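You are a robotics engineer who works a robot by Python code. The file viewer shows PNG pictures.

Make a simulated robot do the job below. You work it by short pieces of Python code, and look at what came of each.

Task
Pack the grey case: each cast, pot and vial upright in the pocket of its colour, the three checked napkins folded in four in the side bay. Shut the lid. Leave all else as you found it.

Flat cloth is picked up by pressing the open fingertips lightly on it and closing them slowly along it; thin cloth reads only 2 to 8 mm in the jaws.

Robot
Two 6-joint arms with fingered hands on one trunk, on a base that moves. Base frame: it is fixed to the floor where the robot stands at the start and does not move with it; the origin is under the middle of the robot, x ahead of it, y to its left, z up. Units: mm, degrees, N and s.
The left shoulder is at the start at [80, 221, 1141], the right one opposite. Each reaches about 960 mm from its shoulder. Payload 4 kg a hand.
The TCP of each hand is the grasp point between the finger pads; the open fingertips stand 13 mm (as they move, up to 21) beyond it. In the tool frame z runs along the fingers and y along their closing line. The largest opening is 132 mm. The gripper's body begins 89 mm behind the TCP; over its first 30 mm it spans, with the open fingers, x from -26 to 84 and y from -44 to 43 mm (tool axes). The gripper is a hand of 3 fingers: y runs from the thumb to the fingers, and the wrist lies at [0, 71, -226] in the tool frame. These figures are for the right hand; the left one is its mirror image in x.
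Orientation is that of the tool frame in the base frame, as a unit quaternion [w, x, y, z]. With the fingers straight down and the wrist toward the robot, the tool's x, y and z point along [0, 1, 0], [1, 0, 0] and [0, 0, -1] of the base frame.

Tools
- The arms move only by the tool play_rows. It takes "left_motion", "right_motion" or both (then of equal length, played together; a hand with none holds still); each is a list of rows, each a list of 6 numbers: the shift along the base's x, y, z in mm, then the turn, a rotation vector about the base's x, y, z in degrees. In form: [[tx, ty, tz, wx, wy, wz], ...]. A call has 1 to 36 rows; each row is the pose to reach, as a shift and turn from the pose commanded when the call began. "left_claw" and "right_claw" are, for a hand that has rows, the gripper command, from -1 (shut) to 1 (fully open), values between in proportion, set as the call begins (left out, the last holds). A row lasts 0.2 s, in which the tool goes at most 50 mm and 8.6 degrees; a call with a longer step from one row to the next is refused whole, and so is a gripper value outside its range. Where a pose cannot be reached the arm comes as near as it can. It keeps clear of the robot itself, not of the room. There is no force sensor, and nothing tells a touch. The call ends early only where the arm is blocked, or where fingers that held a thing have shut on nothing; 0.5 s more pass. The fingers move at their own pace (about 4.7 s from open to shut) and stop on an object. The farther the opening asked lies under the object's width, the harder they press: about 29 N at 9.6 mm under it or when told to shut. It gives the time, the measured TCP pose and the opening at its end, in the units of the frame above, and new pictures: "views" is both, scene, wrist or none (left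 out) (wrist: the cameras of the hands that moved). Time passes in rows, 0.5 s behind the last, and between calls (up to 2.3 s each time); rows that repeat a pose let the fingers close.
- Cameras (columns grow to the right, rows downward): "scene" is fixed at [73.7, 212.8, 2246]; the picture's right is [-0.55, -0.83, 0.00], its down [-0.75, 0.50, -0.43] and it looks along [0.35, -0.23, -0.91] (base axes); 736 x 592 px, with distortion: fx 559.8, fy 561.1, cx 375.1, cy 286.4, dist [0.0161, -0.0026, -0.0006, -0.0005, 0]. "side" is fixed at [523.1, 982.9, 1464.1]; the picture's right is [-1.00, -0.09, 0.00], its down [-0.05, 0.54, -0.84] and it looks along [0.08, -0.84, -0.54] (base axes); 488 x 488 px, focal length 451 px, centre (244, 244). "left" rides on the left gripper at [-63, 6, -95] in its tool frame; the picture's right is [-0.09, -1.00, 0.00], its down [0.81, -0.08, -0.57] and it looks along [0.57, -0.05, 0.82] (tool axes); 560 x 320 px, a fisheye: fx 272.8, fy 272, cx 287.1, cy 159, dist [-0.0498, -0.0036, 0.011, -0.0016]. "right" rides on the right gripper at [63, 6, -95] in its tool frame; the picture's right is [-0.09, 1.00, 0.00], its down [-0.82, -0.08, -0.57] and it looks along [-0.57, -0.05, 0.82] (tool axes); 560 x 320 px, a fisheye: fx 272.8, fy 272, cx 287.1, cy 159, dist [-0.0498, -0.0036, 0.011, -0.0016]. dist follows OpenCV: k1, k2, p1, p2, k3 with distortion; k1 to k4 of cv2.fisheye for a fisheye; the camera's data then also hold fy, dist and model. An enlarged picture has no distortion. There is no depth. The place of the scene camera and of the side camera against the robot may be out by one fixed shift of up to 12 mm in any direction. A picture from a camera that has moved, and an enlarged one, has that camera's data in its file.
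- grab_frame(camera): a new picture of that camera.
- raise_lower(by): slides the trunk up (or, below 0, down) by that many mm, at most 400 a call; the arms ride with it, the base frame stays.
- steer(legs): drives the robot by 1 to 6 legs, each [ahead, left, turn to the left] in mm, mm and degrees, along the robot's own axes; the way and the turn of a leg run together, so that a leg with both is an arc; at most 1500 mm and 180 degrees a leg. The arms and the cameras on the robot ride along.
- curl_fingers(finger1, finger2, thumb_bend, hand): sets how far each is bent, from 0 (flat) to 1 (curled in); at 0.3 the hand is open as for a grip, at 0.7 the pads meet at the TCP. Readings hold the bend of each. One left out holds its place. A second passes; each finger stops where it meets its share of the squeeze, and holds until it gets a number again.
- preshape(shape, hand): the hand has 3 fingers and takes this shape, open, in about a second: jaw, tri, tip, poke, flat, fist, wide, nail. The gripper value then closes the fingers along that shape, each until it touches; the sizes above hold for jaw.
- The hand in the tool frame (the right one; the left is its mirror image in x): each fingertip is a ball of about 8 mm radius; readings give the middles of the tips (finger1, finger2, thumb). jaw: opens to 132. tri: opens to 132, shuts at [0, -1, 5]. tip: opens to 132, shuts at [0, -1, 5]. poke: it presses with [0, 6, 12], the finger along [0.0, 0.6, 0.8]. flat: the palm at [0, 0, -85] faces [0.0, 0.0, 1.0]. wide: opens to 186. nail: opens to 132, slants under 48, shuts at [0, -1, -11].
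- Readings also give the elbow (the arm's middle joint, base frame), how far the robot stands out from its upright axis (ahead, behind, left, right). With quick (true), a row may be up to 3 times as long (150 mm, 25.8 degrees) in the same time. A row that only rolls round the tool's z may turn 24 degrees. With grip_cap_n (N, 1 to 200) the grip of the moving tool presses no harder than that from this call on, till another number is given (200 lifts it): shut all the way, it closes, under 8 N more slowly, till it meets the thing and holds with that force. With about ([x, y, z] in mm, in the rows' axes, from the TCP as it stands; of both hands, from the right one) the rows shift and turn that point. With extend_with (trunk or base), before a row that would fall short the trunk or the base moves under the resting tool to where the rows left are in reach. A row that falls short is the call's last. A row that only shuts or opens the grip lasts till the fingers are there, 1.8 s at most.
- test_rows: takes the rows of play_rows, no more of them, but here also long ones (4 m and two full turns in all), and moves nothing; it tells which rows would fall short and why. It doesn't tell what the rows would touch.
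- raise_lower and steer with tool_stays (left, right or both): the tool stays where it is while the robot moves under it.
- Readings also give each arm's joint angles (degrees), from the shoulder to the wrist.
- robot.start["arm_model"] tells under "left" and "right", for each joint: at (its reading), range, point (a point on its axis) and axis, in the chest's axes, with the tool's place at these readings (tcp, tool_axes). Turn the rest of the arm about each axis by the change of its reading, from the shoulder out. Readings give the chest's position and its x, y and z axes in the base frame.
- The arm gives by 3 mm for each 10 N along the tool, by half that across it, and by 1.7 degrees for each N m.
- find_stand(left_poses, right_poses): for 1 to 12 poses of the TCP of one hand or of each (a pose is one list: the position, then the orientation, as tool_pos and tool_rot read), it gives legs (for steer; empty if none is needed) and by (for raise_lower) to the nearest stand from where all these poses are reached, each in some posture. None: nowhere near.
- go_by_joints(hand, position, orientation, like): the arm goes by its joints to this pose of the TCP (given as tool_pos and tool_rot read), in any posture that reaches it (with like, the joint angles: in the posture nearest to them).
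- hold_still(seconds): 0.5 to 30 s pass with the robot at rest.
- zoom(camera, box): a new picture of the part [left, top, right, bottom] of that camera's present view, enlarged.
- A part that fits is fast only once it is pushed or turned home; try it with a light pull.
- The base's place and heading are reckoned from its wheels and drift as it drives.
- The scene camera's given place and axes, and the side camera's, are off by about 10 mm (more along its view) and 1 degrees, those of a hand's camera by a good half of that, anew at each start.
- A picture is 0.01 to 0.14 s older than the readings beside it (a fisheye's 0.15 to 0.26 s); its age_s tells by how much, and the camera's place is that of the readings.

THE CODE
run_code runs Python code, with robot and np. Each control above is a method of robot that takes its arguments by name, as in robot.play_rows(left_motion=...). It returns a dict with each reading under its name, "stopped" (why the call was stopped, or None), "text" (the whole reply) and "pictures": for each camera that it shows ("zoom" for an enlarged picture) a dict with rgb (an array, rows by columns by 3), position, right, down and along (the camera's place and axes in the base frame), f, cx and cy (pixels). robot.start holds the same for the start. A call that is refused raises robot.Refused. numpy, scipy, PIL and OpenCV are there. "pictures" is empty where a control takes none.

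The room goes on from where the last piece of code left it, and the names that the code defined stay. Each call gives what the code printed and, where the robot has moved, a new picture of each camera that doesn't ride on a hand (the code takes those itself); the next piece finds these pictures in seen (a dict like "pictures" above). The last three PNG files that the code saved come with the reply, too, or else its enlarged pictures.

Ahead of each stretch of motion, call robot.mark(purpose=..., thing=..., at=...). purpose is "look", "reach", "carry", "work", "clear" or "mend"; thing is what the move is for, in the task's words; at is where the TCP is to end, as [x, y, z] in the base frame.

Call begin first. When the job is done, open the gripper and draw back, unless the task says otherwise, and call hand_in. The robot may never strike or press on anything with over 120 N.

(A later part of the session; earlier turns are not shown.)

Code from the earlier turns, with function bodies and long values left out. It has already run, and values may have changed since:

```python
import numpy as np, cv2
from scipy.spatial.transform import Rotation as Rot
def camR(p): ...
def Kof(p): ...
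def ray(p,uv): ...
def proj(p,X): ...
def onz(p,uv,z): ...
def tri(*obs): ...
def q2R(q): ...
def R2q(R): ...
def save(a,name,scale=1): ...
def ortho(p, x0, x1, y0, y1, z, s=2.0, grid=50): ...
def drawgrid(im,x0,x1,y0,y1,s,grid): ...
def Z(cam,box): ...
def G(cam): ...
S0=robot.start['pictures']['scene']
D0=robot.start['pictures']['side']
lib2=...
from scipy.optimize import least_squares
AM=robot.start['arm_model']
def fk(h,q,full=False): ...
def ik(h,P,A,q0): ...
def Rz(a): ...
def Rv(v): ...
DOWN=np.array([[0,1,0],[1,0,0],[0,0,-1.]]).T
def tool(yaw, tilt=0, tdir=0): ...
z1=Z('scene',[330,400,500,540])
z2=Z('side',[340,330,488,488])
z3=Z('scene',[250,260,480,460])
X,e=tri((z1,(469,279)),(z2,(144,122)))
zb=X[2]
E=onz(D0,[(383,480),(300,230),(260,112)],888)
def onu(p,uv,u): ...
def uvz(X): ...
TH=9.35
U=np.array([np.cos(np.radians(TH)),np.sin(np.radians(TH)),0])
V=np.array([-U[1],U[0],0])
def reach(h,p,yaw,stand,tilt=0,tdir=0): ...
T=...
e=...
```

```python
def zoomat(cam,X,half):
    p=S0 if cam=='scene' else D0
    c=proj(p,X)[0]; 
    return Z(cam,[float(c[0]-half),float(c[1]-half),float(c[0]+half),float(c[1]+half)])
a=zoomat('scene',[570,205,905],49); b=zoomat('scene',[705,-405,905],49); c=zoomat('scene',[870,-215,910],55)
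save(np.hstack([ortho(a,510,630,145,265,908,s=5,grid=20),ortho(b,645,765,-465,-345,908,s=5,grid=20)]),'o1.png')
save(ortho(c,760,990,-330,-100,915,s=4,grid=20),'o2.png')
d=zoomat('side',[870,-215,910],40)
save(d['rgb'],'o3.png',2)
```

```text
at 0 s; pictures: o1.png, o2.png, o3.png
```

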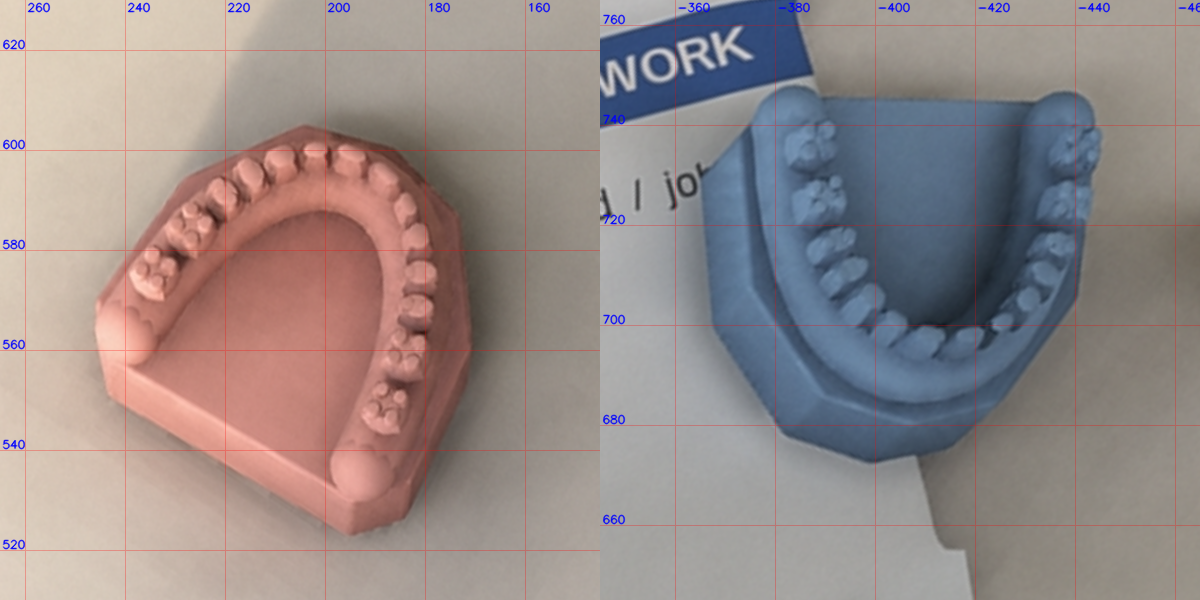

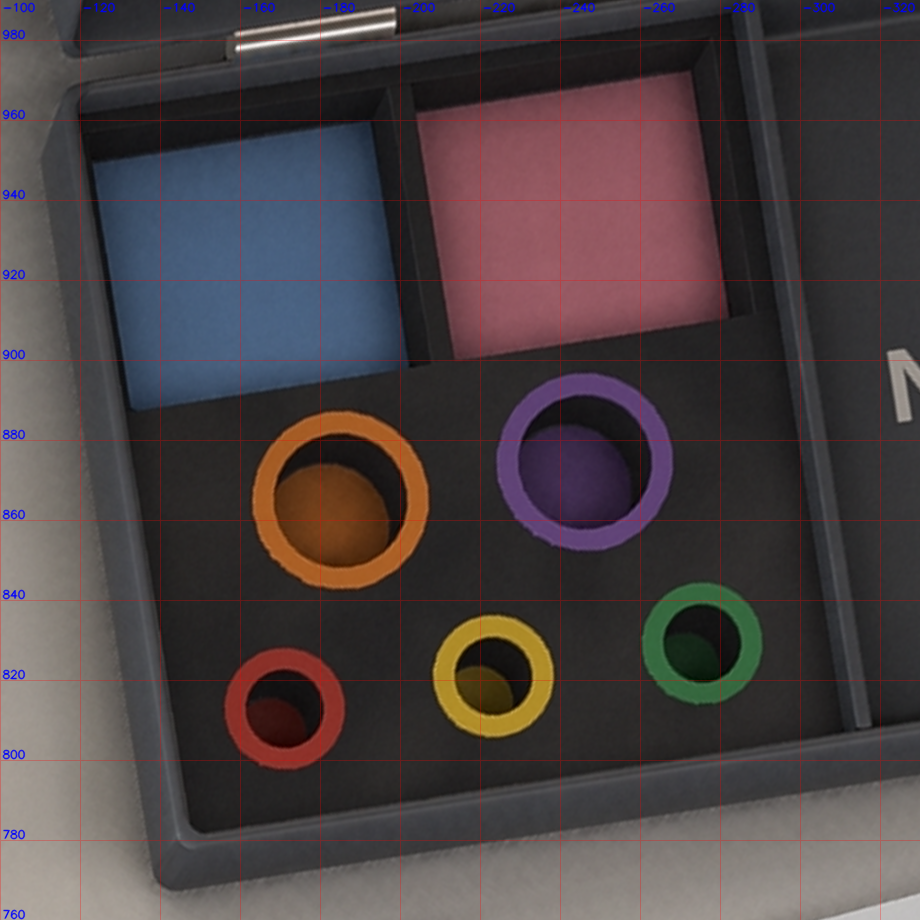

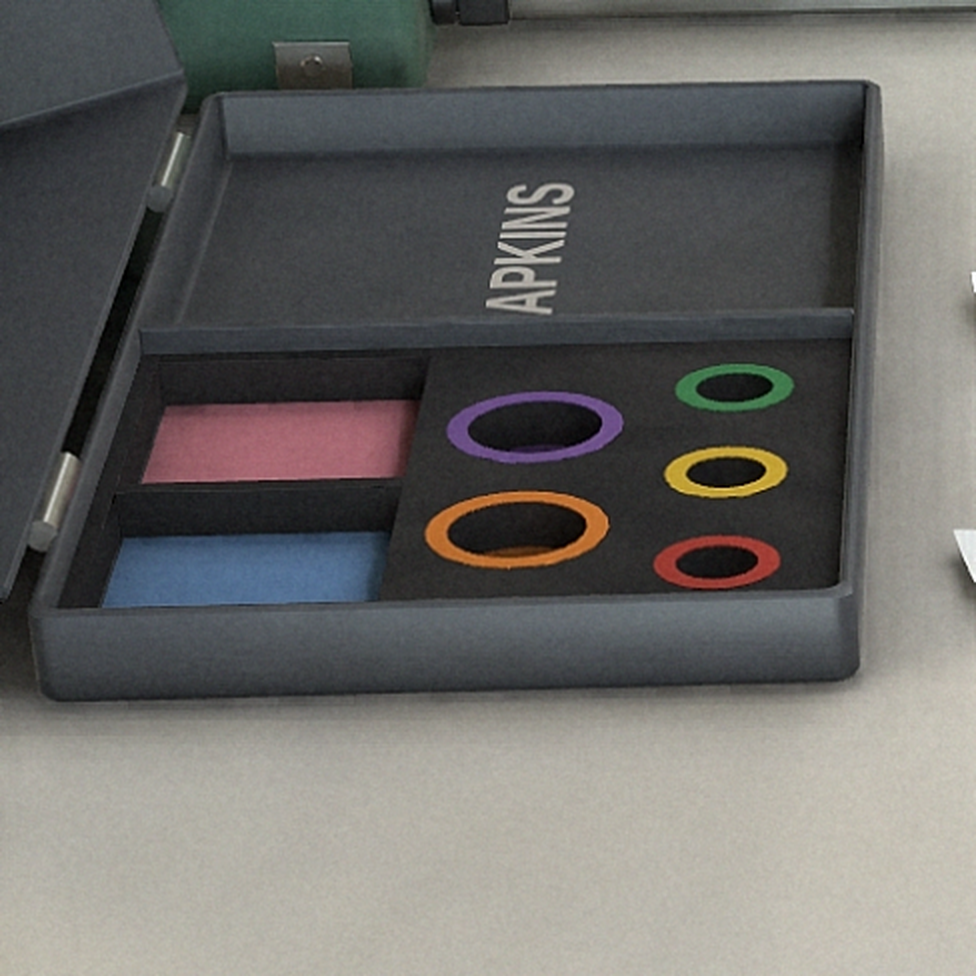

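```python
def reach(h,p,yaw,stand,tilt=0,tdir=0):
    P=np.array(p,float)-np.array(stand,float); A=tool(yaw,tilt,tdir)
    best=None
    for q0 in ([0,30,0,70,0,-90,0],[0,30,0,70,40,-90,90],[0,30,0,70,-40,-90,-90],[0,30,0,70,20,-60,160],[0,30,0,70,-20,-60,-160]):
        q,e=ik(h,P,A,q0)
        if q[5]>0: continue
        if best is None or e<best[1]-1e-3: best=(q,e)
        if e<0.5:break
    return best
T={'right':[('bluecast',(628,-516,910),170),('bluecast hi',(628,-516,1040),165),('bluepocket',(880,-312,925),180),('bluepocket hi',(880,-312,990),180),('redvial',(610,-606,925),130),('redvial',(610,-606,925),100),('orange',(521,-432,925),150),('orange',(521,-432,980),150),('purple',(625,-244,925),150),('purple',(625,-244,925),130),('redpock',(768,-301,935),110),('redpock',(768,-301,980),110),('orangepock',(817,-323,935),110),('orangepock',(817,-323,980),110)],
 'left':[('pink',(596,108,910),-39),('pink',(596,108,960),-39),('pink',(596,108,1000),-60),('pinkpocket',(880,-398,925),-180),('pinkpocket hi',(880,-398,990),-180),('green',(811,323,925),-120),('yel',(843,170,925),-120),('greenpock',(769,-407,935),-120),('greenpock',(769,-407,935),-150),('greenpock',(769,-407,935),-180),('yelpock',(769,-354,935),-130)]}
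for stand in [(165,-300,1440),(165,-300,1490)]:
    print(stand)
    for h in T:
        for n,p,y in T[h]:
            q,e=reach(h,p,y,stand); el=fk(h,q,True)[2][3]+stand
            print(' ',h,n,y,np.round(q),round(e),'elbow',np.round(el))
```

```text
(165, -300, 1440)
  right bluecast 170 [  -3.   -9.    0.  117.   -9.  -69. -167.] 0 elbow [ 222. -522. 1064.]
  right bluecast hi 165 [  -4.   -0.    0.  132.  -12.  -93. -166.] 0 elbow [ 281. -518. 1065.]
  right bluepocket 180 [ -20.   38.    0.   56.  -15.  -56. -155.] 0 elbow [ 487. -431. 1167.]
  right bluepocket hi 180 [ -20.   38.    0.   66.  -14.  -66. -158.] 0 elbow [ 489. -430. 1170.]
  right redvial 130 [   5.   -7.    0.  118.  -27.  -81. -139.] 0 elbow [ 233. -520. 1063.]
  right redvial 100 [   2.   -3.    0.  113.  -39.  -98. -113.] 0 elbow [ 265. -522. 1064.]
  right orange 150 [ -30.  -19.    0.  128.  -34.  -87. -125.] 0 elbow [ 169. -564. 1073.]
  right orange 150 [ -30.  -16.    0.  136.  -34.  -96. -131.] 0 elbow [ 186. -554. 1069.]
  right purple 150 [ -44.   11.    0.   97.  -38.  -94. -113.] 0 elbow [ 323. -444. 1080.]
  right purple 130 [ -45.   15.    0.   92.  -42. -106.  -98.] 0 elbow [ 338. -427. 1088.]
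  right redpock 110 [ -30.   32.    0.   67.  -41. -103.  -88.] 0 elbow [ 445. -405. 1144.]
  right redpock 110 [ -30.   33.    0.   73.  -42. -108.  -93.] 0 elbow [ 449. -403. 1148.]
  right orangepock 110 [-26.  39.   0.  55. -40. -97. -88.] 0 elbow [ 483. -406. 1173.]
  right orangepock 110 [ -26.   39.    0.   62.  -41. -102.  -93.] 0 elbow [ 484. -405. 1174.]
  left pink -39 [  21.    6.    0.   98.  -39. -115.  -76.] 36 elbow [ 315.  -52. 1071.]
  left pink -39 [  22.    5.    0.  105.  -41. -115.  -81.] 63 elbow [ 309.  -53. 1070.]
  left pink -60 [  19.    7.    0.  113.  -45. -115. -103.] 29 elbow [ 320.  -53. 1072.]
  left pinkpocket -180 [ -29.   51.    0.   31.  -25.  -49. -140.] 0 elbow [ 519. -234. 1235.]
  left pinkpocket hi -180 [ -29.   48.    0.   47.  -21.  -61. -146.] 0 elbow [ 509. -229. 1220.]
  left green -120 [  33.   45.    0.   43.  -22.  -53. -145.] 0 elbow [ 489.   78. 1203.]
  left yel -120 [  18.   36.    0.   59.  -28.  -66. -133.] 0 elbow [ 481.   -0. 1159.]
  left greenpock -120 [-38.  43.   0.  48. -40. -96. -84.] 0 elbow [ 465. -255. 1192.]
  left greenpock -150 [ -38.   35.    0.   62.  -37.  -82. -112.] 0 elbow [ 437. -230. 1155.]
  left greenpock -180 [ -36.   29.    0.   71.  -24.  -69. -142.] 0 elbow [ 420. -206. 1133.]
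  left yelpock -130 [ -34.   33.    0.   65.  -40.  -93. -100.] 0 elbow [ 440. -214. 1148.]
(165, -300, 1490)
  right bluecast 170 [  -3.  -10.    0.  110.  -10.  -61. -165.] 0 elbow [ 215. -523. 1114.]
  right bluecast hi 165 [  -4.   -5.    0.  127.  -12.  -84. -164.] 0 elbow [ 252. -520. 1113.]
  right bluepocket 180 [ -20.   39.    0.   44.  -18.  -47. -152.] 0 elbow [ 494. -428. 1225.]
  right bluepocket hi 180 [ -20.   38.    0.   58.  -15.  -59. -156.] 0 elbow [ 486. -431. 1217.]
  right redvial 130 [   5.   -9.    0.  111.  -28.  -74. -134.] 0 elbow [ 224. -519. 1114.]
  right redvial 100 [   2.   -4.    0.  106.  -39.  -92. -108.] 0 elbow [ 256. -522. 1113.]
  right orange 150 [ -30.  -20.    0.  121.  -34.  -80. -120.] 0 elbow [ 162. -568. 1125.]
  right orange 150 [ -30.  -19.    0.  129.  -34.  -88. -126.] 0 elbow [ 170. -563. 1123.]
  right purple 150 [ -44.   10.    0.   90.  -38.  -88. -108.] 0 elbow [ 318. -449. 1128.]
  right purple 130 [ -45.   14.    0.   85.  -40. -100.  -92.] 0 elbow [ 335. -431. 1136.]
  right redpock 110 [-30.  33.   0.  58. -40. -97. -83.] 0 elbow [ 447. -405. 1195.]
  right redpock 110 [ -30.   32.    0.   66.  -40. -103.  -88.] 0 elbow [ 445. -405. 1194.]
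  right orangepock 110 [-26.  41.   0.  44. -40. -90. -82.] 0 elbow [ 489. -403. 1230.]
  right orangepock 110 [-26.  39.   0.  54. -40. -96. -88.] 0 elbow [ 483. -406. 1224.]
  left pink -39 [  20.    7.    0.   90.  -37. -115.  -70.] 6 elbow [ 324.  -51. 1123.]
  left pink -39 [  21.    6.    0.   98.  -39. -115.  -76.] 36 elbow [ 315.  -52. 1121.]
  left pink -60 [  18.    6.    0.  107.  -44. -115.  -97.] 3 elbow [ 318.  -55. 1122.]
  left pinkpocket -180 [ -29.   56.    0.   12.  -32.  -36. -130.] 11 elbow [ 534. -243. 1314.]
  left pinkpocket hi -180 [ -29.   50.    0.   36.  -23.  -52. -142.] 0 elbow [ 514. -232. 1278.]
  left green -120 [  33.   51.    0.   23.  -27.  -40. -137.] 0 elbow [ 508.   91. 1284.]
  left yel -120 [  18.   37.    0.   48.  -30.  -57. -128.] 0 elbow [ 487.    2. 1215.]
  left greenpock -120 [-38.  46.   0.  34. -39. -88. -77.] 0 elbow [ 475. -263. 1257.]
  left greenpock -150 [ -38.   35.    0.   53.  -38.  -75. -106.] 0 elbow [ 439. -232. 1207.]
  left greenpock -180 [ -36.   29.    0.   63.  -25.  -61. -138.] 0 elbow [ 420. -206. 1183.]
  left yelpock -130 [-34.  34.   0.  56. -40. -86. -94.] 0 elbow [ 441. -215. 1200.]
at 0 s; pictures: none, as the robot has not moved
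```

```python
for u in (480,490,500,510):
    a=onu(z3,(413,363),u); print(u,uvz(a), 'bar',uvz(onz(z3,(455,362),a[2])), 'low edge of drawer',uvz(onu(z3,(290,492),u)))
for stand in [(165,-330,1510),(165,-330,1440)]:
  for n,p,y in T['left']:
    q,e=reach('left',p,y,stand); print(stand,n,y,np.round(q),round(e))
```

```text
480 [ 480.  -173.   332.9] bar [ 447.1 -210.2  332.9] low edge of drawer [480.   26.5 256.2]
490 [ 490.  -183.   281.6] bar [ 456.2 -221.2  281.6] low edge of drawer [490.   21.9 202.8]
500 [ 500.  -192.9  230.2] bar [ 465.3 -232.2  230.2] low edge of drawer [500.   17.3 149.4]
510 [ 510.  -202.9  178.9] bar [ 474.4 -243.1  178.9] low edge of drawer [510.   12.7  96. ]
(165, -330, 1510) pink -39 [  23.    9.    0.   85.  -38. -111.  -71.] 0
(165, -330, 1510) pink -39 [  24.    9.    0.   93.  -39. -115.  -76.] 12
(165, -330, 1510) pink -60 [  22.    7.    0.  103.  -43. -110.  -97.] 0
(165, -330, 1510) pinkpocket -180 [ -27.   54.    0.   12.  -32.  -33. -131.] 8
(165, -330, 1510) pinkpocket hi -180 [ -27.   46.    0.   39.  -22.  -51. -144.] 0
(165, -330, 1510) green -120 [  35.   55.    0.   12.  -31.  -32. -134.] 19
(165, -330, 1510) yel -120 [  21.   42.    0.   37.  -32.  -50. -127.] 0
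(165, -330, 1510) greenpock -120 [-36.  41.   0.  39. -40. -87. -79.] 0
(165, -330, 1510) greenpock -150 [ -36.   32.    0.   55.  -38.  -73. -108.] 0
(165, -330, 1510) greenpock -180 [ -33.   26.    0.   65.  -24.  -59. -140.] 0
(165, -330, 1510) yelpock -130 [-32.  31.   0.  58. -40. -84. -95.] 0
(165, -330, 1440) pink -39 [  24.    9.    0.   96.  -40. -115.  -79.] 24
(165, -330, 1440) pink -39 [  25.    8.    0.  103.  -42. -115.  -84.] 52
(165, -330, 1440) pink -60 [  23.    9.    0.  111.  -45. -115. -106.] 17
(165, -330, 1440) pinkpocket -180 [ -27.   46.    0.   41.  -22.  -52. -145.] 0
(165, -330, 1440) pinkpocket hi -180 [ -27.   45.    0.   54.  -19.  -63. -150.] 0
(165, -330, 1440) green -120 [  35.   51.    0.   31.  -22.  -47. -145.] 0
(165, -330, 1440) yel -120 [  21.   38.    0.   55.  -27.  -63. -135.] 0
(165, -330, 1440) greenpock -120 [-36.  39.   0.  56. -40. -97. -88.] 0
(165, -330, 1440) greenpock -150 [ -36.   31.    0.   68.  -36.  -82. -115.] 0
(165, -330, 1440) greenpock -180 [ -33.   27.    0.   76.  -22.  -69. -145.] 0
(165, -330, 1440) yelpock -130 [ -32.   30.    0.   70.  -40.  -93. -103.] 0
at 0 s; pictures: none, as the robot has not moved
```

```python
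def W(u,v,z): return U*u+V*v+np.array([0,0,z],float)
def brief(r,hs=('left','right')):
    print('t',r['time_s'],'stopped',r['stopped'],'base',r['robot x, y, heading'],'chest z',r['chest position'][2])
    for h in hs:
        A=q2R(r[h+'_tool_rot']).as_matrix()
        print(' ',h,'uvz',uvz(r[h+'_tool_pos']),'yaw %.1f'%((np.degrees(np.arctan2(A[1,1],A[0,1]))-TH+180)%360-180),'tilt %.1f'%np.degrees(np.arccos(-A[2,2])),'w',r[h+'_gripper_width'],'q',np.round(r[h+'_joint angles']))
robot.mark(purpose='reach',thing='blue cast',at=W(628,-516,1060).tolist())
r=robot.raise_lower(by=370); brief(r)
x0,y0,h0=r['robot x, y, heading']
d=W(160,-330,0)-[x0,y0,0]; dth=TH-h0
leg=Rz(-(h0+dth/2))@d
print(leg,dth)
r=robot.steer(legs=[[float(leg[0]),float(leg[1]),float(dth)]]); brief(r); last=r
print(r['text'])
```

```text
t 4.9 stopped None base [3.0, -0.9, -0.2] chest z 1511.7
  left uvz [ 347.9  377.6 1010.2] yaw -13.1 tilt 28.6 w 131.8 q [  33.  -22.    0.  132.  -29. -115.  -38.]
  right uvz [ 239.4 -243.  1596.3] yaw -9.5 tilt 0.2 w 131.8 q [ -4.  82.   0. 123.  -3. 115.   2.]
[ 184.  -314.4    0. ] 9.549999999999999
t 8.1 stopped None base [214.8, -300.7, 10.0] chest z 1511.6
  left uvz [ 440.    99.7 1010.9] yaw -3.0 tilt 28.8 w 131.8 q [  33.  -22.    0.  132.  -29. -115.  -38.]
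  right uvz [ 440.  -529.8 1597.3] yaw 0.6 tilt 0.2 w 131.8 q [ -4.  82.   0. 123.  -3. 115.   2.]
time_s: 8.1
left_tool_pos: [418.0, 169.9, 1010.9]
left_tool_rot: [-0.025, 0.622, 0.742, 0.247]
left_gripper_width: 131.8
left_shape: jaw
left_bend: [0.3, 0.3, 0.3]
left_fingertips: [[-12.0, 74.0, 4.5], [12.0, 74.3, 5.1], [-0.1, -74.8, 3.9]]
left_joint angles: [33.3, -22.0, 0.0, 132.3, -29.4, -115.1, -37.6]
left_elbow: [179.0, -142.0, 1150.0]
right_tool_pos: [520.2, -451.3, 1597.3]
right_tool_rot: [0.001, 0.643, 0.765, -0.001]
right_gripper_width: 131.8
right_shape: jaw
right_bend: [0.3, 0.3, 0.3]
right_fingertips: [[11.5, 73.5, 4.7], [-12.2, 74.3, 5.0], [-0.5, -75.0, 4.2]]
right_joint angles: [-4.3, 82.2, 0.0, 123.3, -3.0, 114.6, 2.1]
right_elbow: [697.0, -412.0, 1498.0]
trunk travel left (down, up): [-764.0, 76.0]
robot x, y, heading: [214.8, -300.7, 10.0]
stands out: [530.0, 290.0, 450.0, 300.0]
chest position: [216.8, -300.1, 1511.6]
chest axes: [[0.9849, 0.1734, -0.0013], [-0.1734, 0.9849, -0.0006], [0.0012, 0.0008, 1.0]]
at 8 s; pictures: scene, side
```

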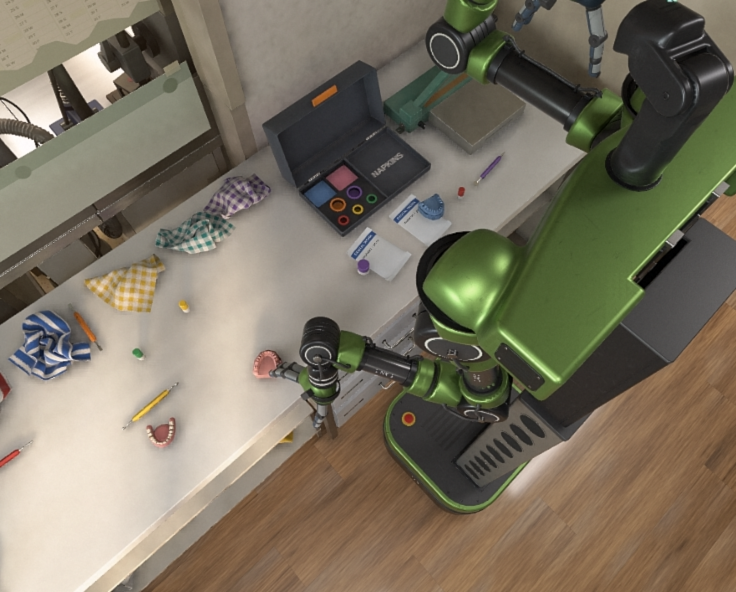

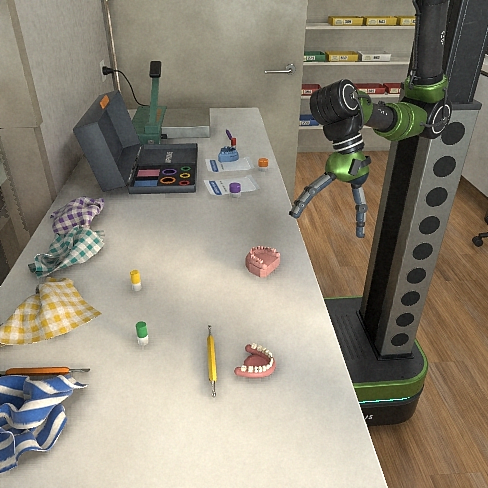

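```python
lib3 = r'''
from scipy.spatial.transform import Slerp
from scipy.ndimage import gaussian_filter1d
def T(yaw,tilt=0,tdir=0): return Rz(TH)@tool(yaw,tilt,tdir)   # bench-frame angles
def pose(h,r=None):
    r=r or ST['last']; return np.array(r[h+'_tool_pos'],float), q2R(r[h+'_tool_rot']).as_matrix()
def sync(hs=('left','right')):
    for h in hs: ST['cmd'][h]=pose(h)
def upd(r,resync=()):
    ST['last']=r; sync(resync); return r
def dense(start,wps,vmax,wmax,blend):
    # wps: (pos, R[, speed]); gives poses against time in rows
    P=[start[0]];Rs=[start[1]];t=[0.]
    for w in wps:
        v=w[2] if len(w)>2 else vmax
        d=np.linalg.norm(w[0]-P[-1]); a=np.degrees(Rot.from_matrix(w[1]@Rs[-1].T).magnitude())
        t.append(t[-1]+max(d/v,a/wmax,1e-3)); P.append(np.array(w[0],float)); Rs.append(w[1])
    return np.array(t),np.array(P),Rs
def sample(t,P,Rs,n,blend):
    N=40*n; tt=np.linspace(0,t[-1],N+1)
    p=np.stack([np.interp(tt,t,P[:,k]) for k in range(3)],1)
    q=Slerp(t,Rot.from_matrix(np.array(Rs)))(tt).as_quat()
    for i in range(1,len(q)):
        if q[i]@q[i-1]<0:q[i]=-q[i]
    if blend>0:
        k=min(int(blend*40*3)+1,N)
        def sm(a):
            e=np.vstack([2*a[0]-a[k:0:-1],a,2*a[-1]-a[-2:-k-2:-1]])
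            return gaussian_filter1d(e,blend*40,axis=0,mode='nearest')[k:-k]
        p2=sm(p);q2=sm(q);p2[-1]=p[-1];q2[-1]=q[-1];p,q=p2,q2
    return p[40::40],Rot.from_quat(q[40::40]).as_matrix()
def plan(left=None,right=None,vmax=42,wmax=8,blend=0.6,n=None,hold=0):
    W_={h:w for h,w in (('left',left),('right',right)) if w}
    D={h:dense(ST['cmd'][h],w,vmax,wmax,blend) for h,w in W_.items()}
    n=max([int(np.ceil(d[0][-1]-1e-6)) for d in D.values()]+[n or 1])
    out={}
    for h,d in D.items():
        p,R=sample(*d,n,blend)
        out[h]=(np.vstack([p]+[p[-1:]]*hold),np.concatenate([R]+[R[-1:]]*hold))
    return out
def torows(h,p,R):
    p0,R0=ST['cmd'][h]
    return [list(map(float,np.r_[a-p0,np.degrees(Rot.from_matrix(b@R0.T).as_rotvec())])) for a,b in zip(p,R)]
def simik(h,p,R,show=True):
    r=ST['last']; C=np.array(r['chest axes']).T; c=np.array(r['chest position']); q=np.array(r[h+'_joint angles']); o=[]
    for a,b in zip(p,R):
        q,e=ik(h,C.T@(a-c),C.T@b,q); o.append(np.r_[q,e])
    o=np.array(o)
    if show: print(h,'rows',len(o),'maxerr %.0f at %d'%(o[:,7].max(),o[:,7].argmax()),'min',np.round(o[:,:7].min(0)),'max',np.round(o[:,:7].max(0)),'end',np.round(o[-1,:7]))
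    return o
def check(pl,test=True):
    for h in pl: simik(h,*pl[h])
    if test:
        t=robot.test_rows(**{h+'_motion':torows(h,*pl[h])[:36] for h in pl}); print(t['text'][:600])
def claw(w): return float(np.clip(w/66.-1,-1,1))
def play(pl,lw=None,rw=None,quiet=False,**kw):
    n=len(next(iter(pl.values()))[0]); i=0
    while i<n:
        j=min(i+36,n); a={h+'_motion':torows(h,pl[h][0][i:j],pl[h][1][i:j]) for h in pl}
        if i==0:
            if lw is not None:a['left_claw']=claw(lw)
            if rw is not None:a['right_claw']=claw(rw)
        r=robot.play_rows(**a,**kw); upd(r)
        if r['stopped']:
            sync(list(pl)); print('STOPPED',r['stopped']); print(r['text']); return r
        for h in pl: ST['cmd'][h]=(pl[h][0][j-1].copy(),pl[h][1][j-1].copy())
        i=j
    if not quiet:
        brief(r,list(pl))
        for h in pl:
            p,R=pose(h); print('  off cmd',h,uvz(p-ST['cmd'][h][0]),'%.2f deg'%np.degrees(Rot.from_matrix(R@ST['cmd'][h][1].T).magnitude()))
    return r
def mv(left=None,right=None,lw=None,rw=None,vmax=42,wmax=8,blend=0.6,n=None,hold=0,**kw):
    return play(plan(left,right,vmax,wmax,blend,n,hold),lw,rw,**kw)
def tag(p,h):
    p=dict(p); p['hand']=h; p['tp'],p['tR']=pose(h); p['tips']=np.array(ST['last'][h+'_fingertips']); p['t']=ST['last']['time_s']; return p
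def snap(h,name=None):
    p=tag(G(h),h); PICS[name or '%s%d'%(h[0],len(PICS))]=p; return p
def hz(h,box,name=None):
    p=tag(Z(h,[float(b) for b in box]),h); PICS[name or '%sz%d'%(h[0],len(PICS))]=p; return p
def mark(purpose,thing,at): robot.mark(purpose=purpose,thing=thing,at=[float(a) for a in at])
'''
open('lib3.py','w').write(lib3); ST={'last':last,'cmd':{}}; PICS={}; exec(lib3); sync()
l=snap('left','l0'); rr=snap('right','r0'); save(l['rgb'],'l.png',2); save(rr['rgb'],'r.png',2)
for p in (l,rr): print((p['position']-p['tp'])@p['tR'], np.round(camR(p)@p['tR'],4).tolist())
pl=plan(left=[(W(520,104,1015),T(-35,14,30)),(W(585,106,1000),T(-62,0))]); check(pl)
```

```text
[-63.7   5.6 -95.2] [[-0.0926, -0.9956, -0.0018], [0.8148, -0.0748, -0.5749], [0.5723, -0.0548, 0.8182]]
[ 64.    6.  -95.8] [[-0.0913, 0.9958, 0.0004], [-0.8156, -0.0747, -0.5738], [-0.5713, -0.0528, 0.819]]
left rows 9 maxerr 6 at 2 min [  22.  -19.    0.  105.  -43. -115.  -99.] max [  32.    5.    0.  130.  -32. -109.  -45.] end [  22.    5.    0.  105.  -43. -109.  -99.]
left hand would fall short: row 2, 3, 4 (row 2: joint 5 at its end (1 is at the shoulder); short by 17.0 mm and 8.0 degrees; another posture of the arm reaches the last pose; with extend_with the robot looks for a place from which the rows are in reach)
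left fingertips at the last pose, as now bent (base frame): [[595.0, 133.0, 995.0], [614.0, 147.0, 995.0], [514.0, 259.0, 996.0]]
at 8 s; pictures: scene, side, l.png, r.png
```

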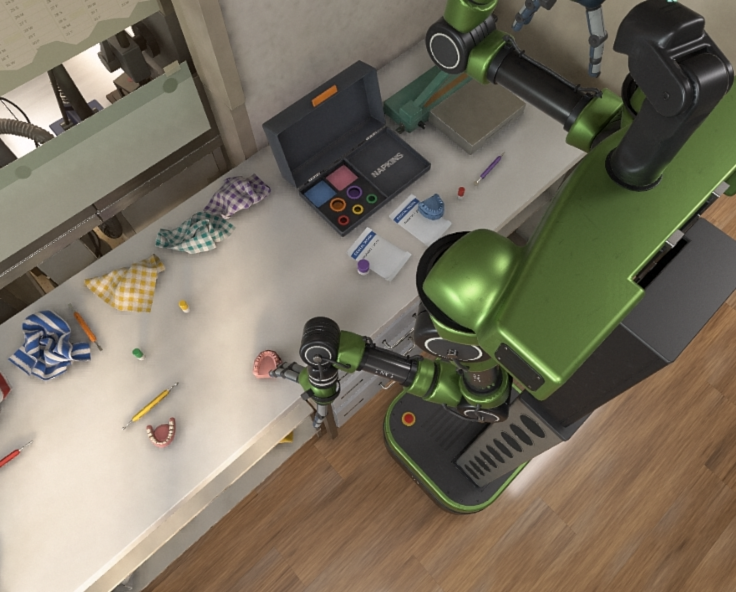

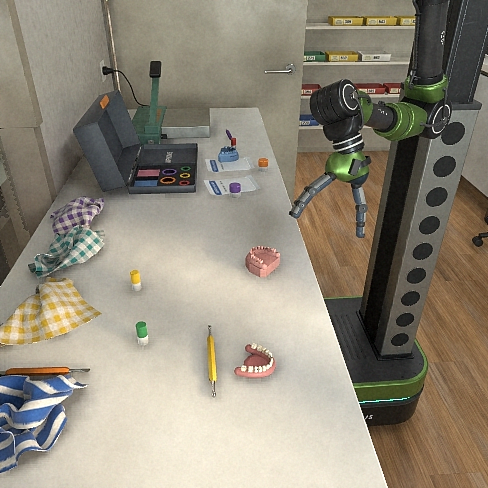

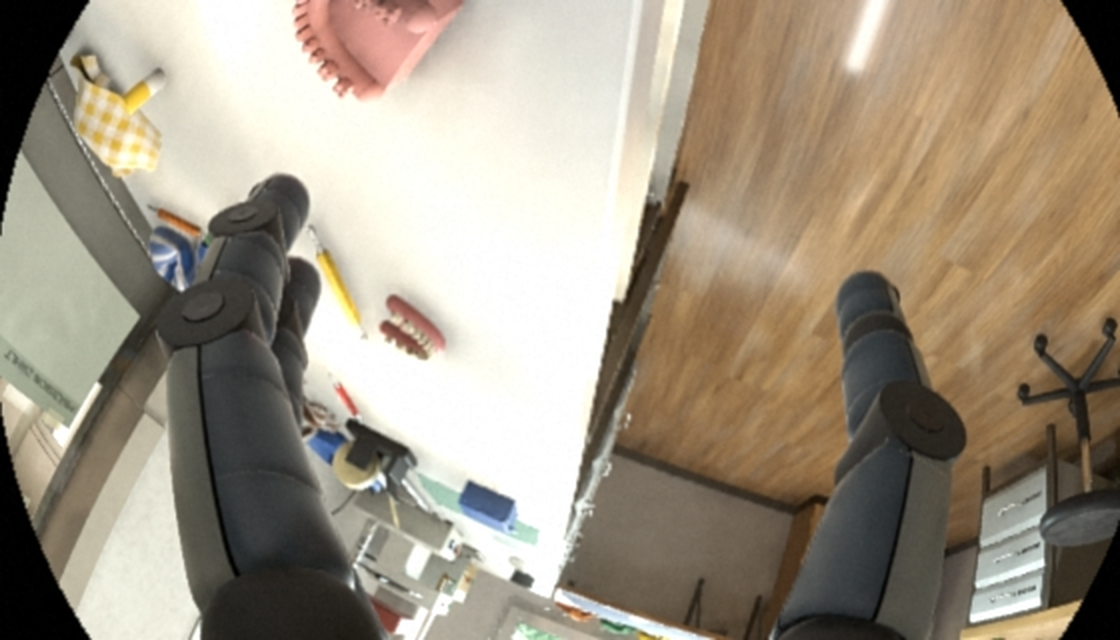

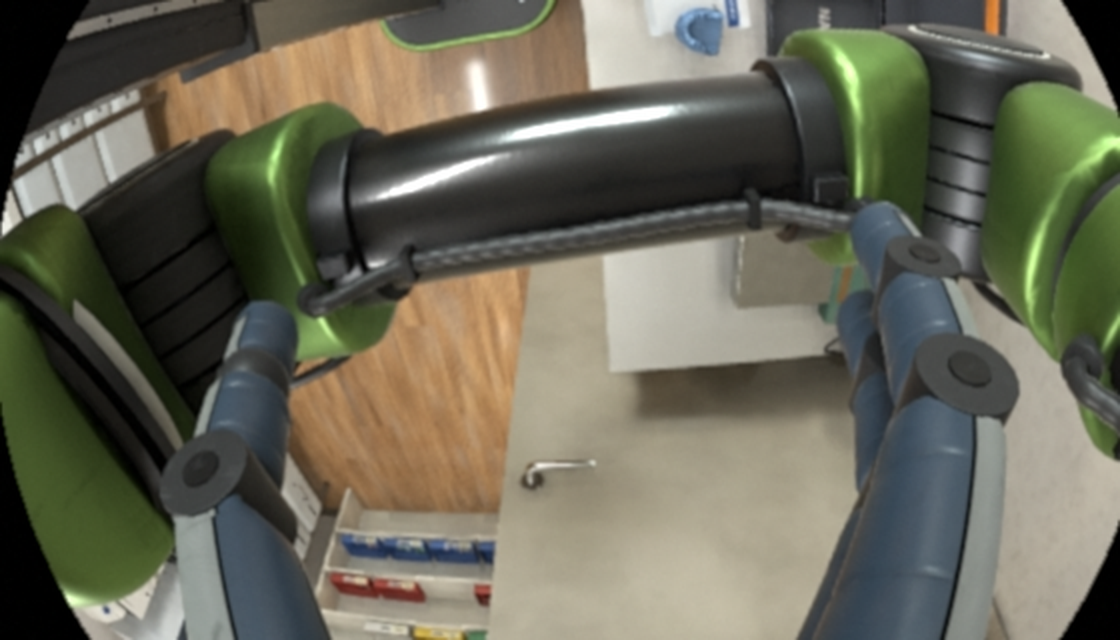

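```python
def drawtips(p,sc=1):
    im=np.ascontiguousarray(p['rgb']).copy()
    if sc!=1: im=cv2.resize(im,None,fx=sc,fy=sc,interpolation=cv2.INTER_CUBIC)
    for t in p['tips']:
        X=p['tp']+p['tR']@t; d=X-p['position']; d/=np.linalg.norm(d)
        a=np.cross(d,[0.3,0.5,0.8]);a/=np.linalg.norm(a);b=np.cross(d,a)
        th=np.linspace(0,2*np.pi,40)[:,None]
        uv=(proj(p,X+8*(np.cos(th)*a+np.sin(th)*b))+.5)*sc-.5
        cv2.polylines(im,[np.round(uv*16).astype(np.int32)],True,(255,255,0),1,cv2.LINE_AA,4)
    return im
a=hz('left',[100,70,200,170],'lf0'); b=hz('left',[385,100,485,200],'lt0')
c=hz('right',[390,85,490,185],'rf0'); d=hz('right',[85,120,185,220],'rt0')
print({k:(v if k!='rgb' else v.shape) for k,v in a.items()})
save(np.vstack([np.hstack([drawtips(a),drawtips(b)]),np.hstack([drawtips(d),drawtips(c)])]),'o1.png',1.3)
```

```text
{'position': array([ 411.8,   74.5, 1074.3]), 'right': array([-0.9, -0.2, -0.4]), 'down': array([-0.4,  0.5,  0.8]), 'along': array([ 0. ,  0.8, -0.5]), 'f': 989.9, 'cx': 889.2, 'cy': 467.1, 'age_s': 0.243, 'rgb': (560, 560, 3), 'hand': 'left', 'tp': array([ 418. ,  169.9, 1010.9]), 'tR': array([[-0.2,  0.9,  0.3],
       [ 0.9,  0.1,  0.4],
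       [ 0.3,  0.3, -0.9]]), 'tips': array([[-12. ,  74. ,   4.5],
       [ 12. ,  74.3,   5.1],
       [ -0.1, -74.8,   3.9]]), 't': 8.1}
at 8 s; pictures: o1.png
```

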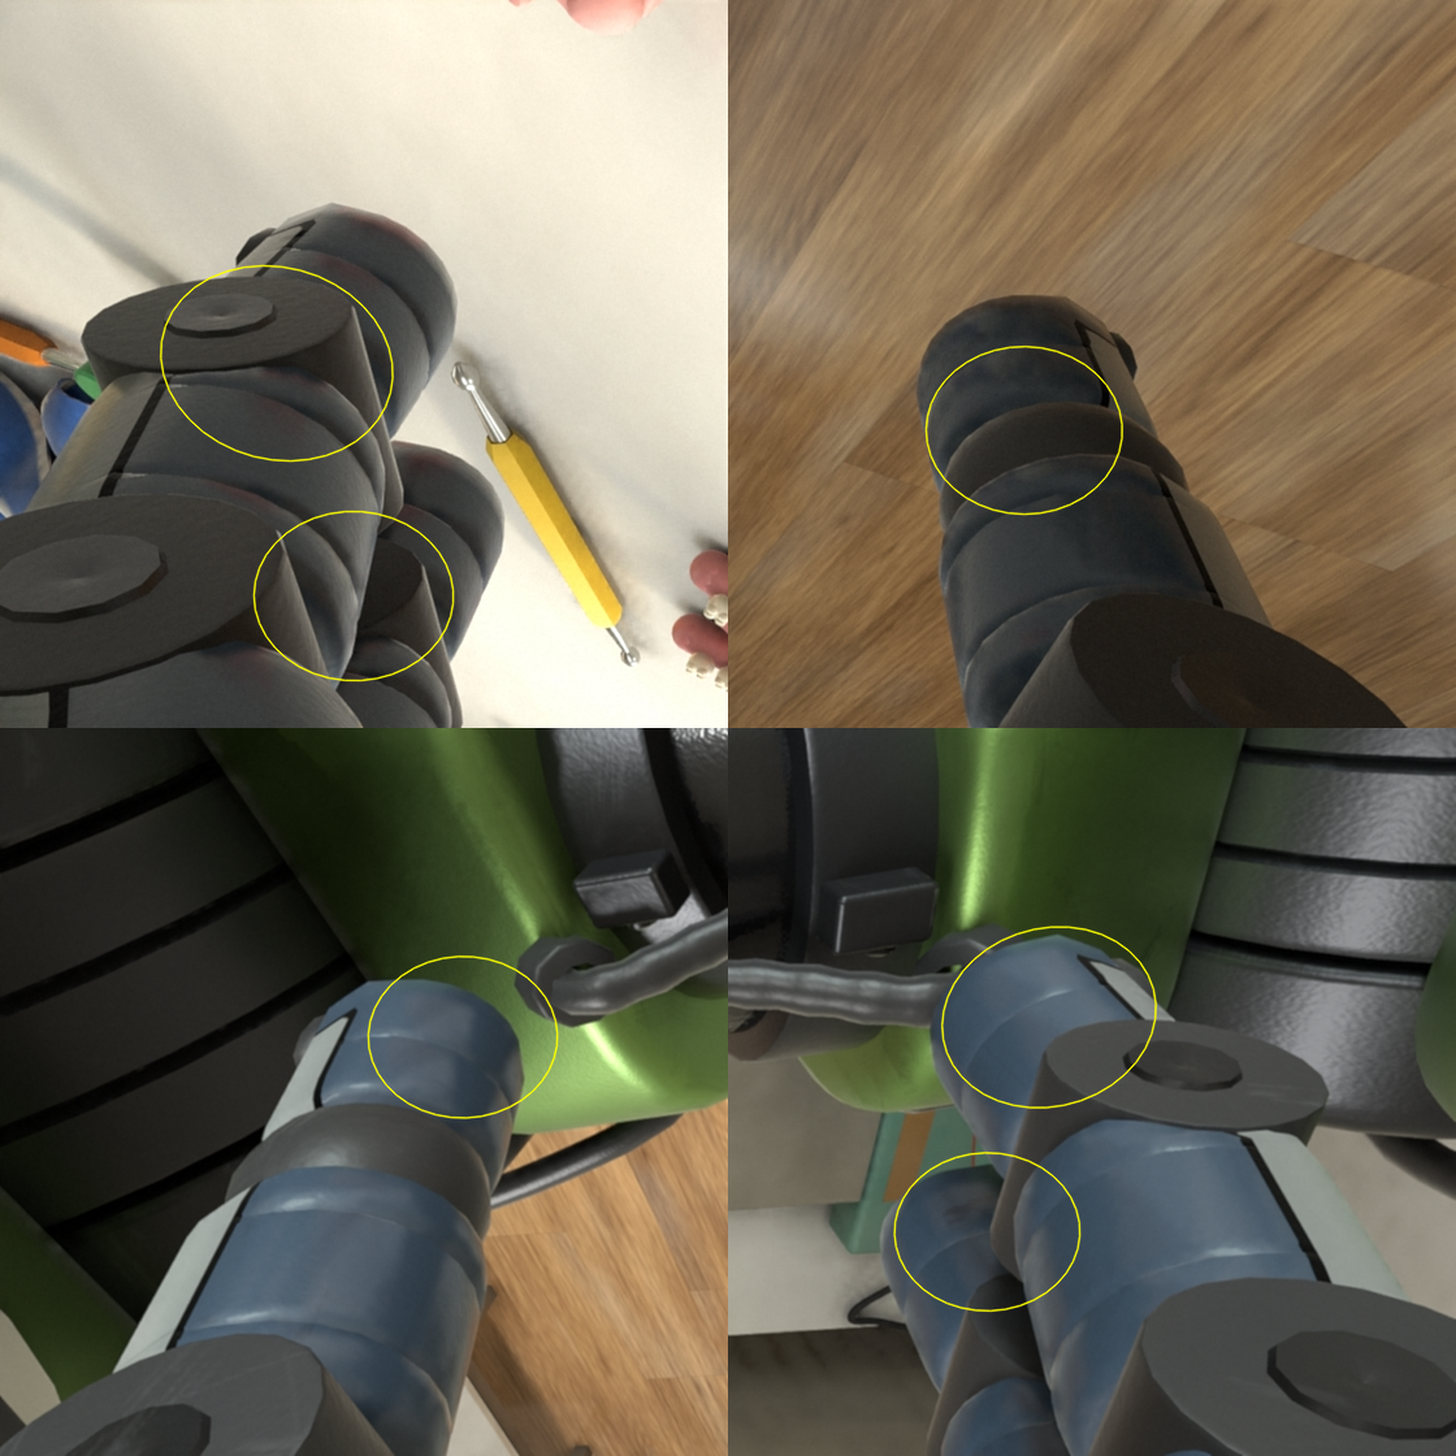

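```python
import time
lib4=r'''
def hires(h,name,sc=3,nx=3,ny=2,box=(40,0,520,320)):
    base=tag(G(h),h); p=dict(base)
    Hh,Ww=base['rgb'].shape[:2]
    p['f']=base['f']*sc; p['fy']=base['fy']*sc; p['cx']=(base['cx']+.5)*sc-.5; p['cy']=(base['cy']+.5)*sc-.5
    out=cv2.resize(base['rgb'],None,fx=sc,fy=sc,interpolation=cv2.INTER_CUBIC).astype(np.float32)
    key=('rays',h,sc)
    if key not in ST:
        uu,vv=np.meshgrid(np.arange(Ww*sc),np.arange(Hh*sc))
        ST[key]=cv2.fisheye.undistortPoints(np.c_[uu.ravel(),vv.ravel()].reshape(-1,1,2).astype(float),Kof(p),np.array(p['dist'],float)).reshape(Hh*sc,Ww*sc,2)
    nn=ST[key]; acc=out*1e-4; ws=np.full(out.shape[:2],1e-4,np.float32)
    xs=np.linspace(box[0],box[2],nx+1); ys=np.linspace(box[1],box[3],ny+1)
    for i in range(nx):
        for j in range(ny):
            z=Z(h,[float(xs[i]),float(ys[j]),float(xs[i+1]),float(ys[j+1])])
            mx=(nn[...,0]*z['f']+z['cx']).astype(np.float32); my=(nn[...,1]*z['f']+z['cy']).astype(np.float32)
            hh,ww=z['rgb'].shape[:2]
            w=np.clip(np.minimum(np.minimum(mx,ww-1-mx),np.minimum(my,hh-1-my))/20,0,1)*(z['f']/800)**4
            im=cv2.remap(z['rgb'],mx,my,cv2.INTER_CUBIC).astype(np.float32)
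            acc+=im*w[...,None]; ws+=w
    p['rgb']=np.clip(acc/ws[...,None],0,255).astype(np.uint8); p['base']=base
    PICS[name]=p; return p
'''
open('lib4.py','w').write(lib4); exec(lib4)
t0=time.time(); a=hires('left','L0'); print(time.time()-t0)
pl=plan(left=[(W(480,104,1013),T(-32,24,33)),(W(525,106,1010),T(-62,12,33))]); check(pl)
save(a['rgb'],'o1.png')
```

```text
6.209277868270874
left rows 9 maxerr 0 at 1 min [  24.  -21.    0.  122.  -42. -113.  -95.] max [  32.  -10.    0.  131.  -32. -100.  -44.] end [  24.  -10.    0.  122.  -42. -100.  -95.]
every row is in reach
left fingertips at the last pose, as now bent (base frame): [[537.0, 124.0, 1002.0], [555.0, 138.0, 1007.0], [455.0, 249.0, 1008.0]]
at 8 s; pictures: scene, side, o1.png
```

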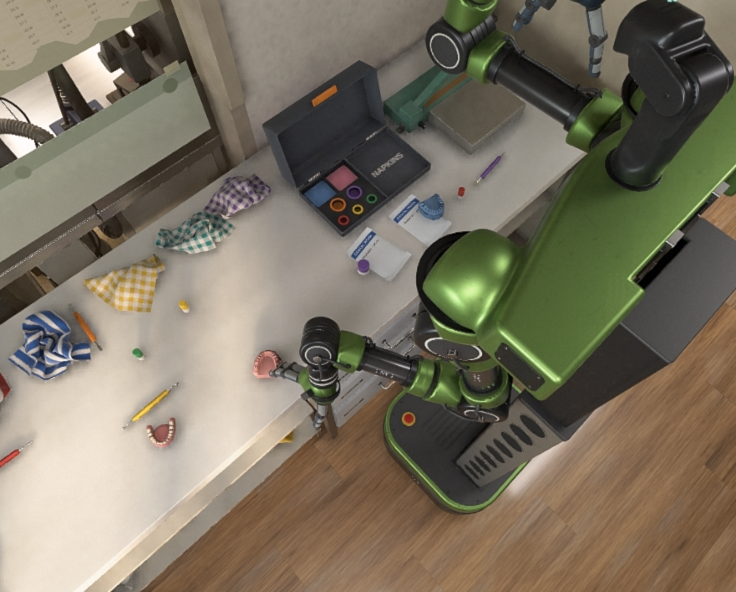

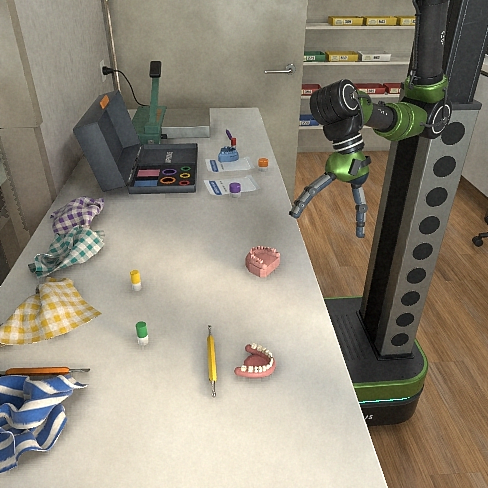

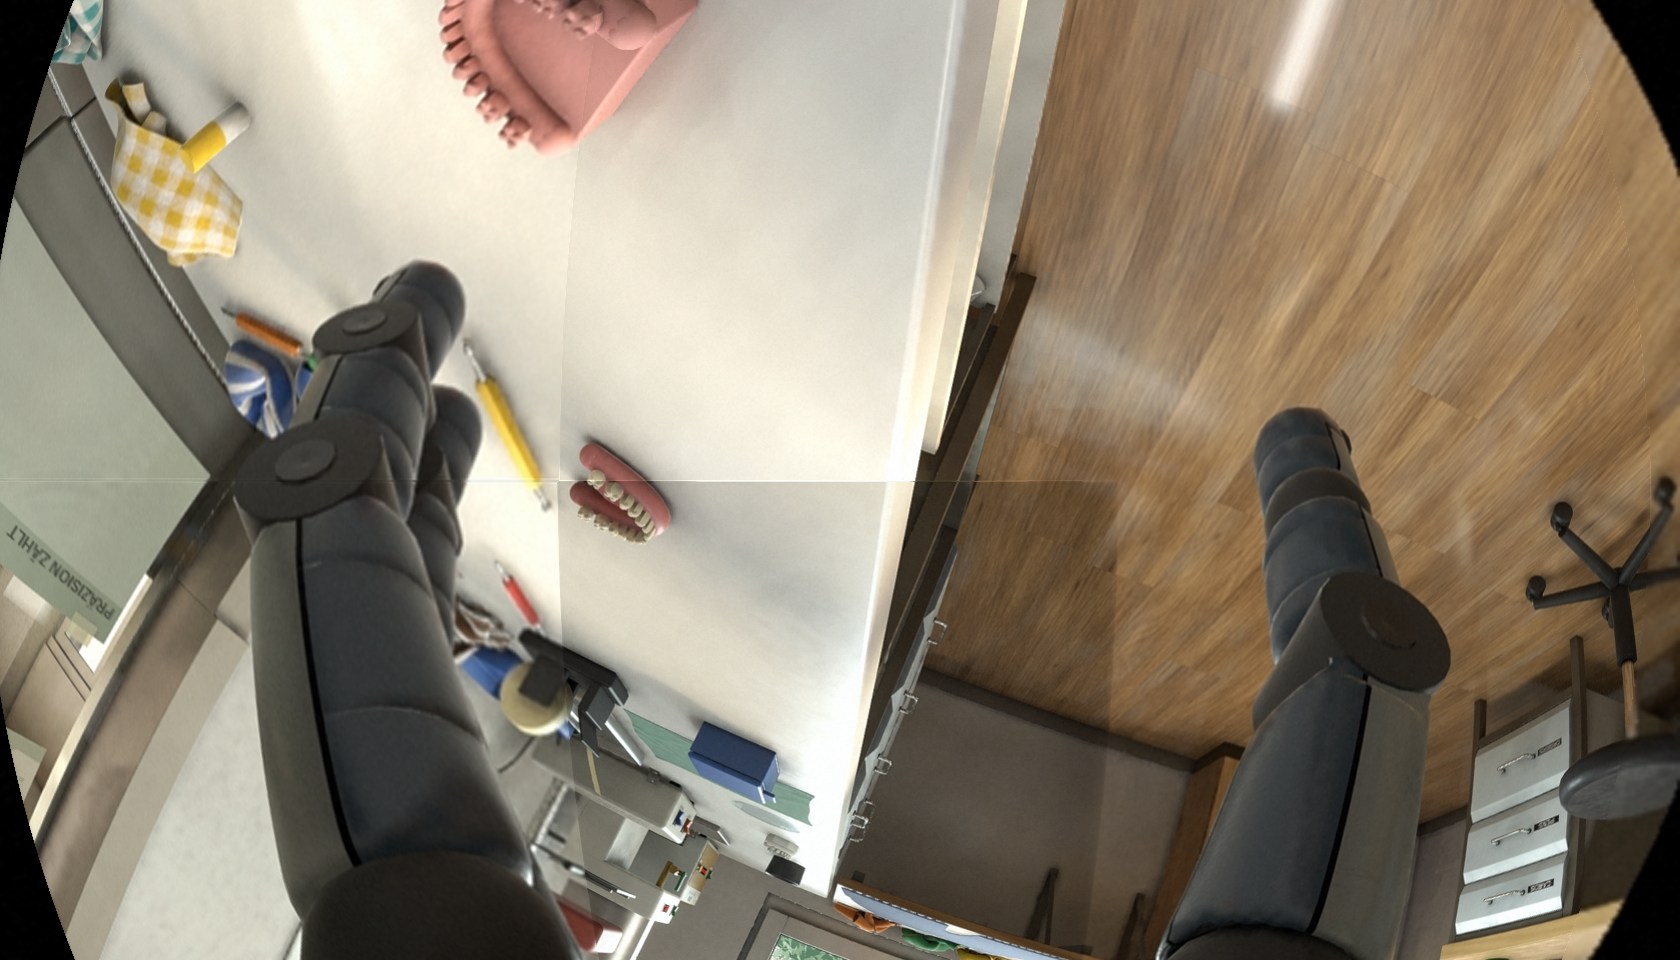

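```python
lib4=lib4.replace("z=Z(h,[float(xs[i]),float(ys[j]),float(xs[i+1]),float(ys[j+1])])","z=Z(h,[float(max(xs[i]-10,0)),float(max(ys[j]-10,0)),float(min(xs[i+1]+10,560)),float(min(ys[j+1]+10,320))])").replace("/20,0,1)","/40,0,1)")
open('lib4.py','w').write(lib4); exec(lib4)
mark('reach','pink cast',W(596,108,908))
play(pl); a=hires('left','L1')
pl=plan(left=[(W(590,107,975),T(-58,0))]); check(pl)
play(pl); b=hires('left','L2')
save(a['rgb'],'o1.png',.75); save(b['rgb'],'o2.png',.75)
```

```text
t 11.4 stopped None base [214.7, -300.6, 10.0] chest z 1511.6
  left uvz [ 524.   105.6 1010.2] yaw -62.1 tilt 12.0 w 131.8 q [  24.  -10.    0.  122.  -42. -100.  -95.]
  off cmd left [-1.  -0.4  0.2] 0.22 deg
left rows 2 maxerr 0 at 0 min [  22.   -2.    0.  100.  -42. -108.  -94.] max [  23.    6.    0.  112.  -42. -105.  -93.] end [  22.    6.    0.  100.  -42. -108.  -93.]
every row is in reach
left fingertips at the last pose, as now bent (base frame): [[604.0, 137.0, 970.0], [622.0, 153.0, 970.0], [515.0, 257.0, 971.0]]
t 12.4 stopped None base [214.8, -300.6, 10.0] chest z 1511.6
  left uvz [589.3 106.8 975.1] yaw -58.0 tilt 0.2 w 131.8 q [  22.    6.    0.  101.  -42. -109.  -94.]
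  off cmd left [-0.7 -0.2  0.1] 0.23 deg
at 12 s; pictures: scene, side, o1.png, o2.png
```

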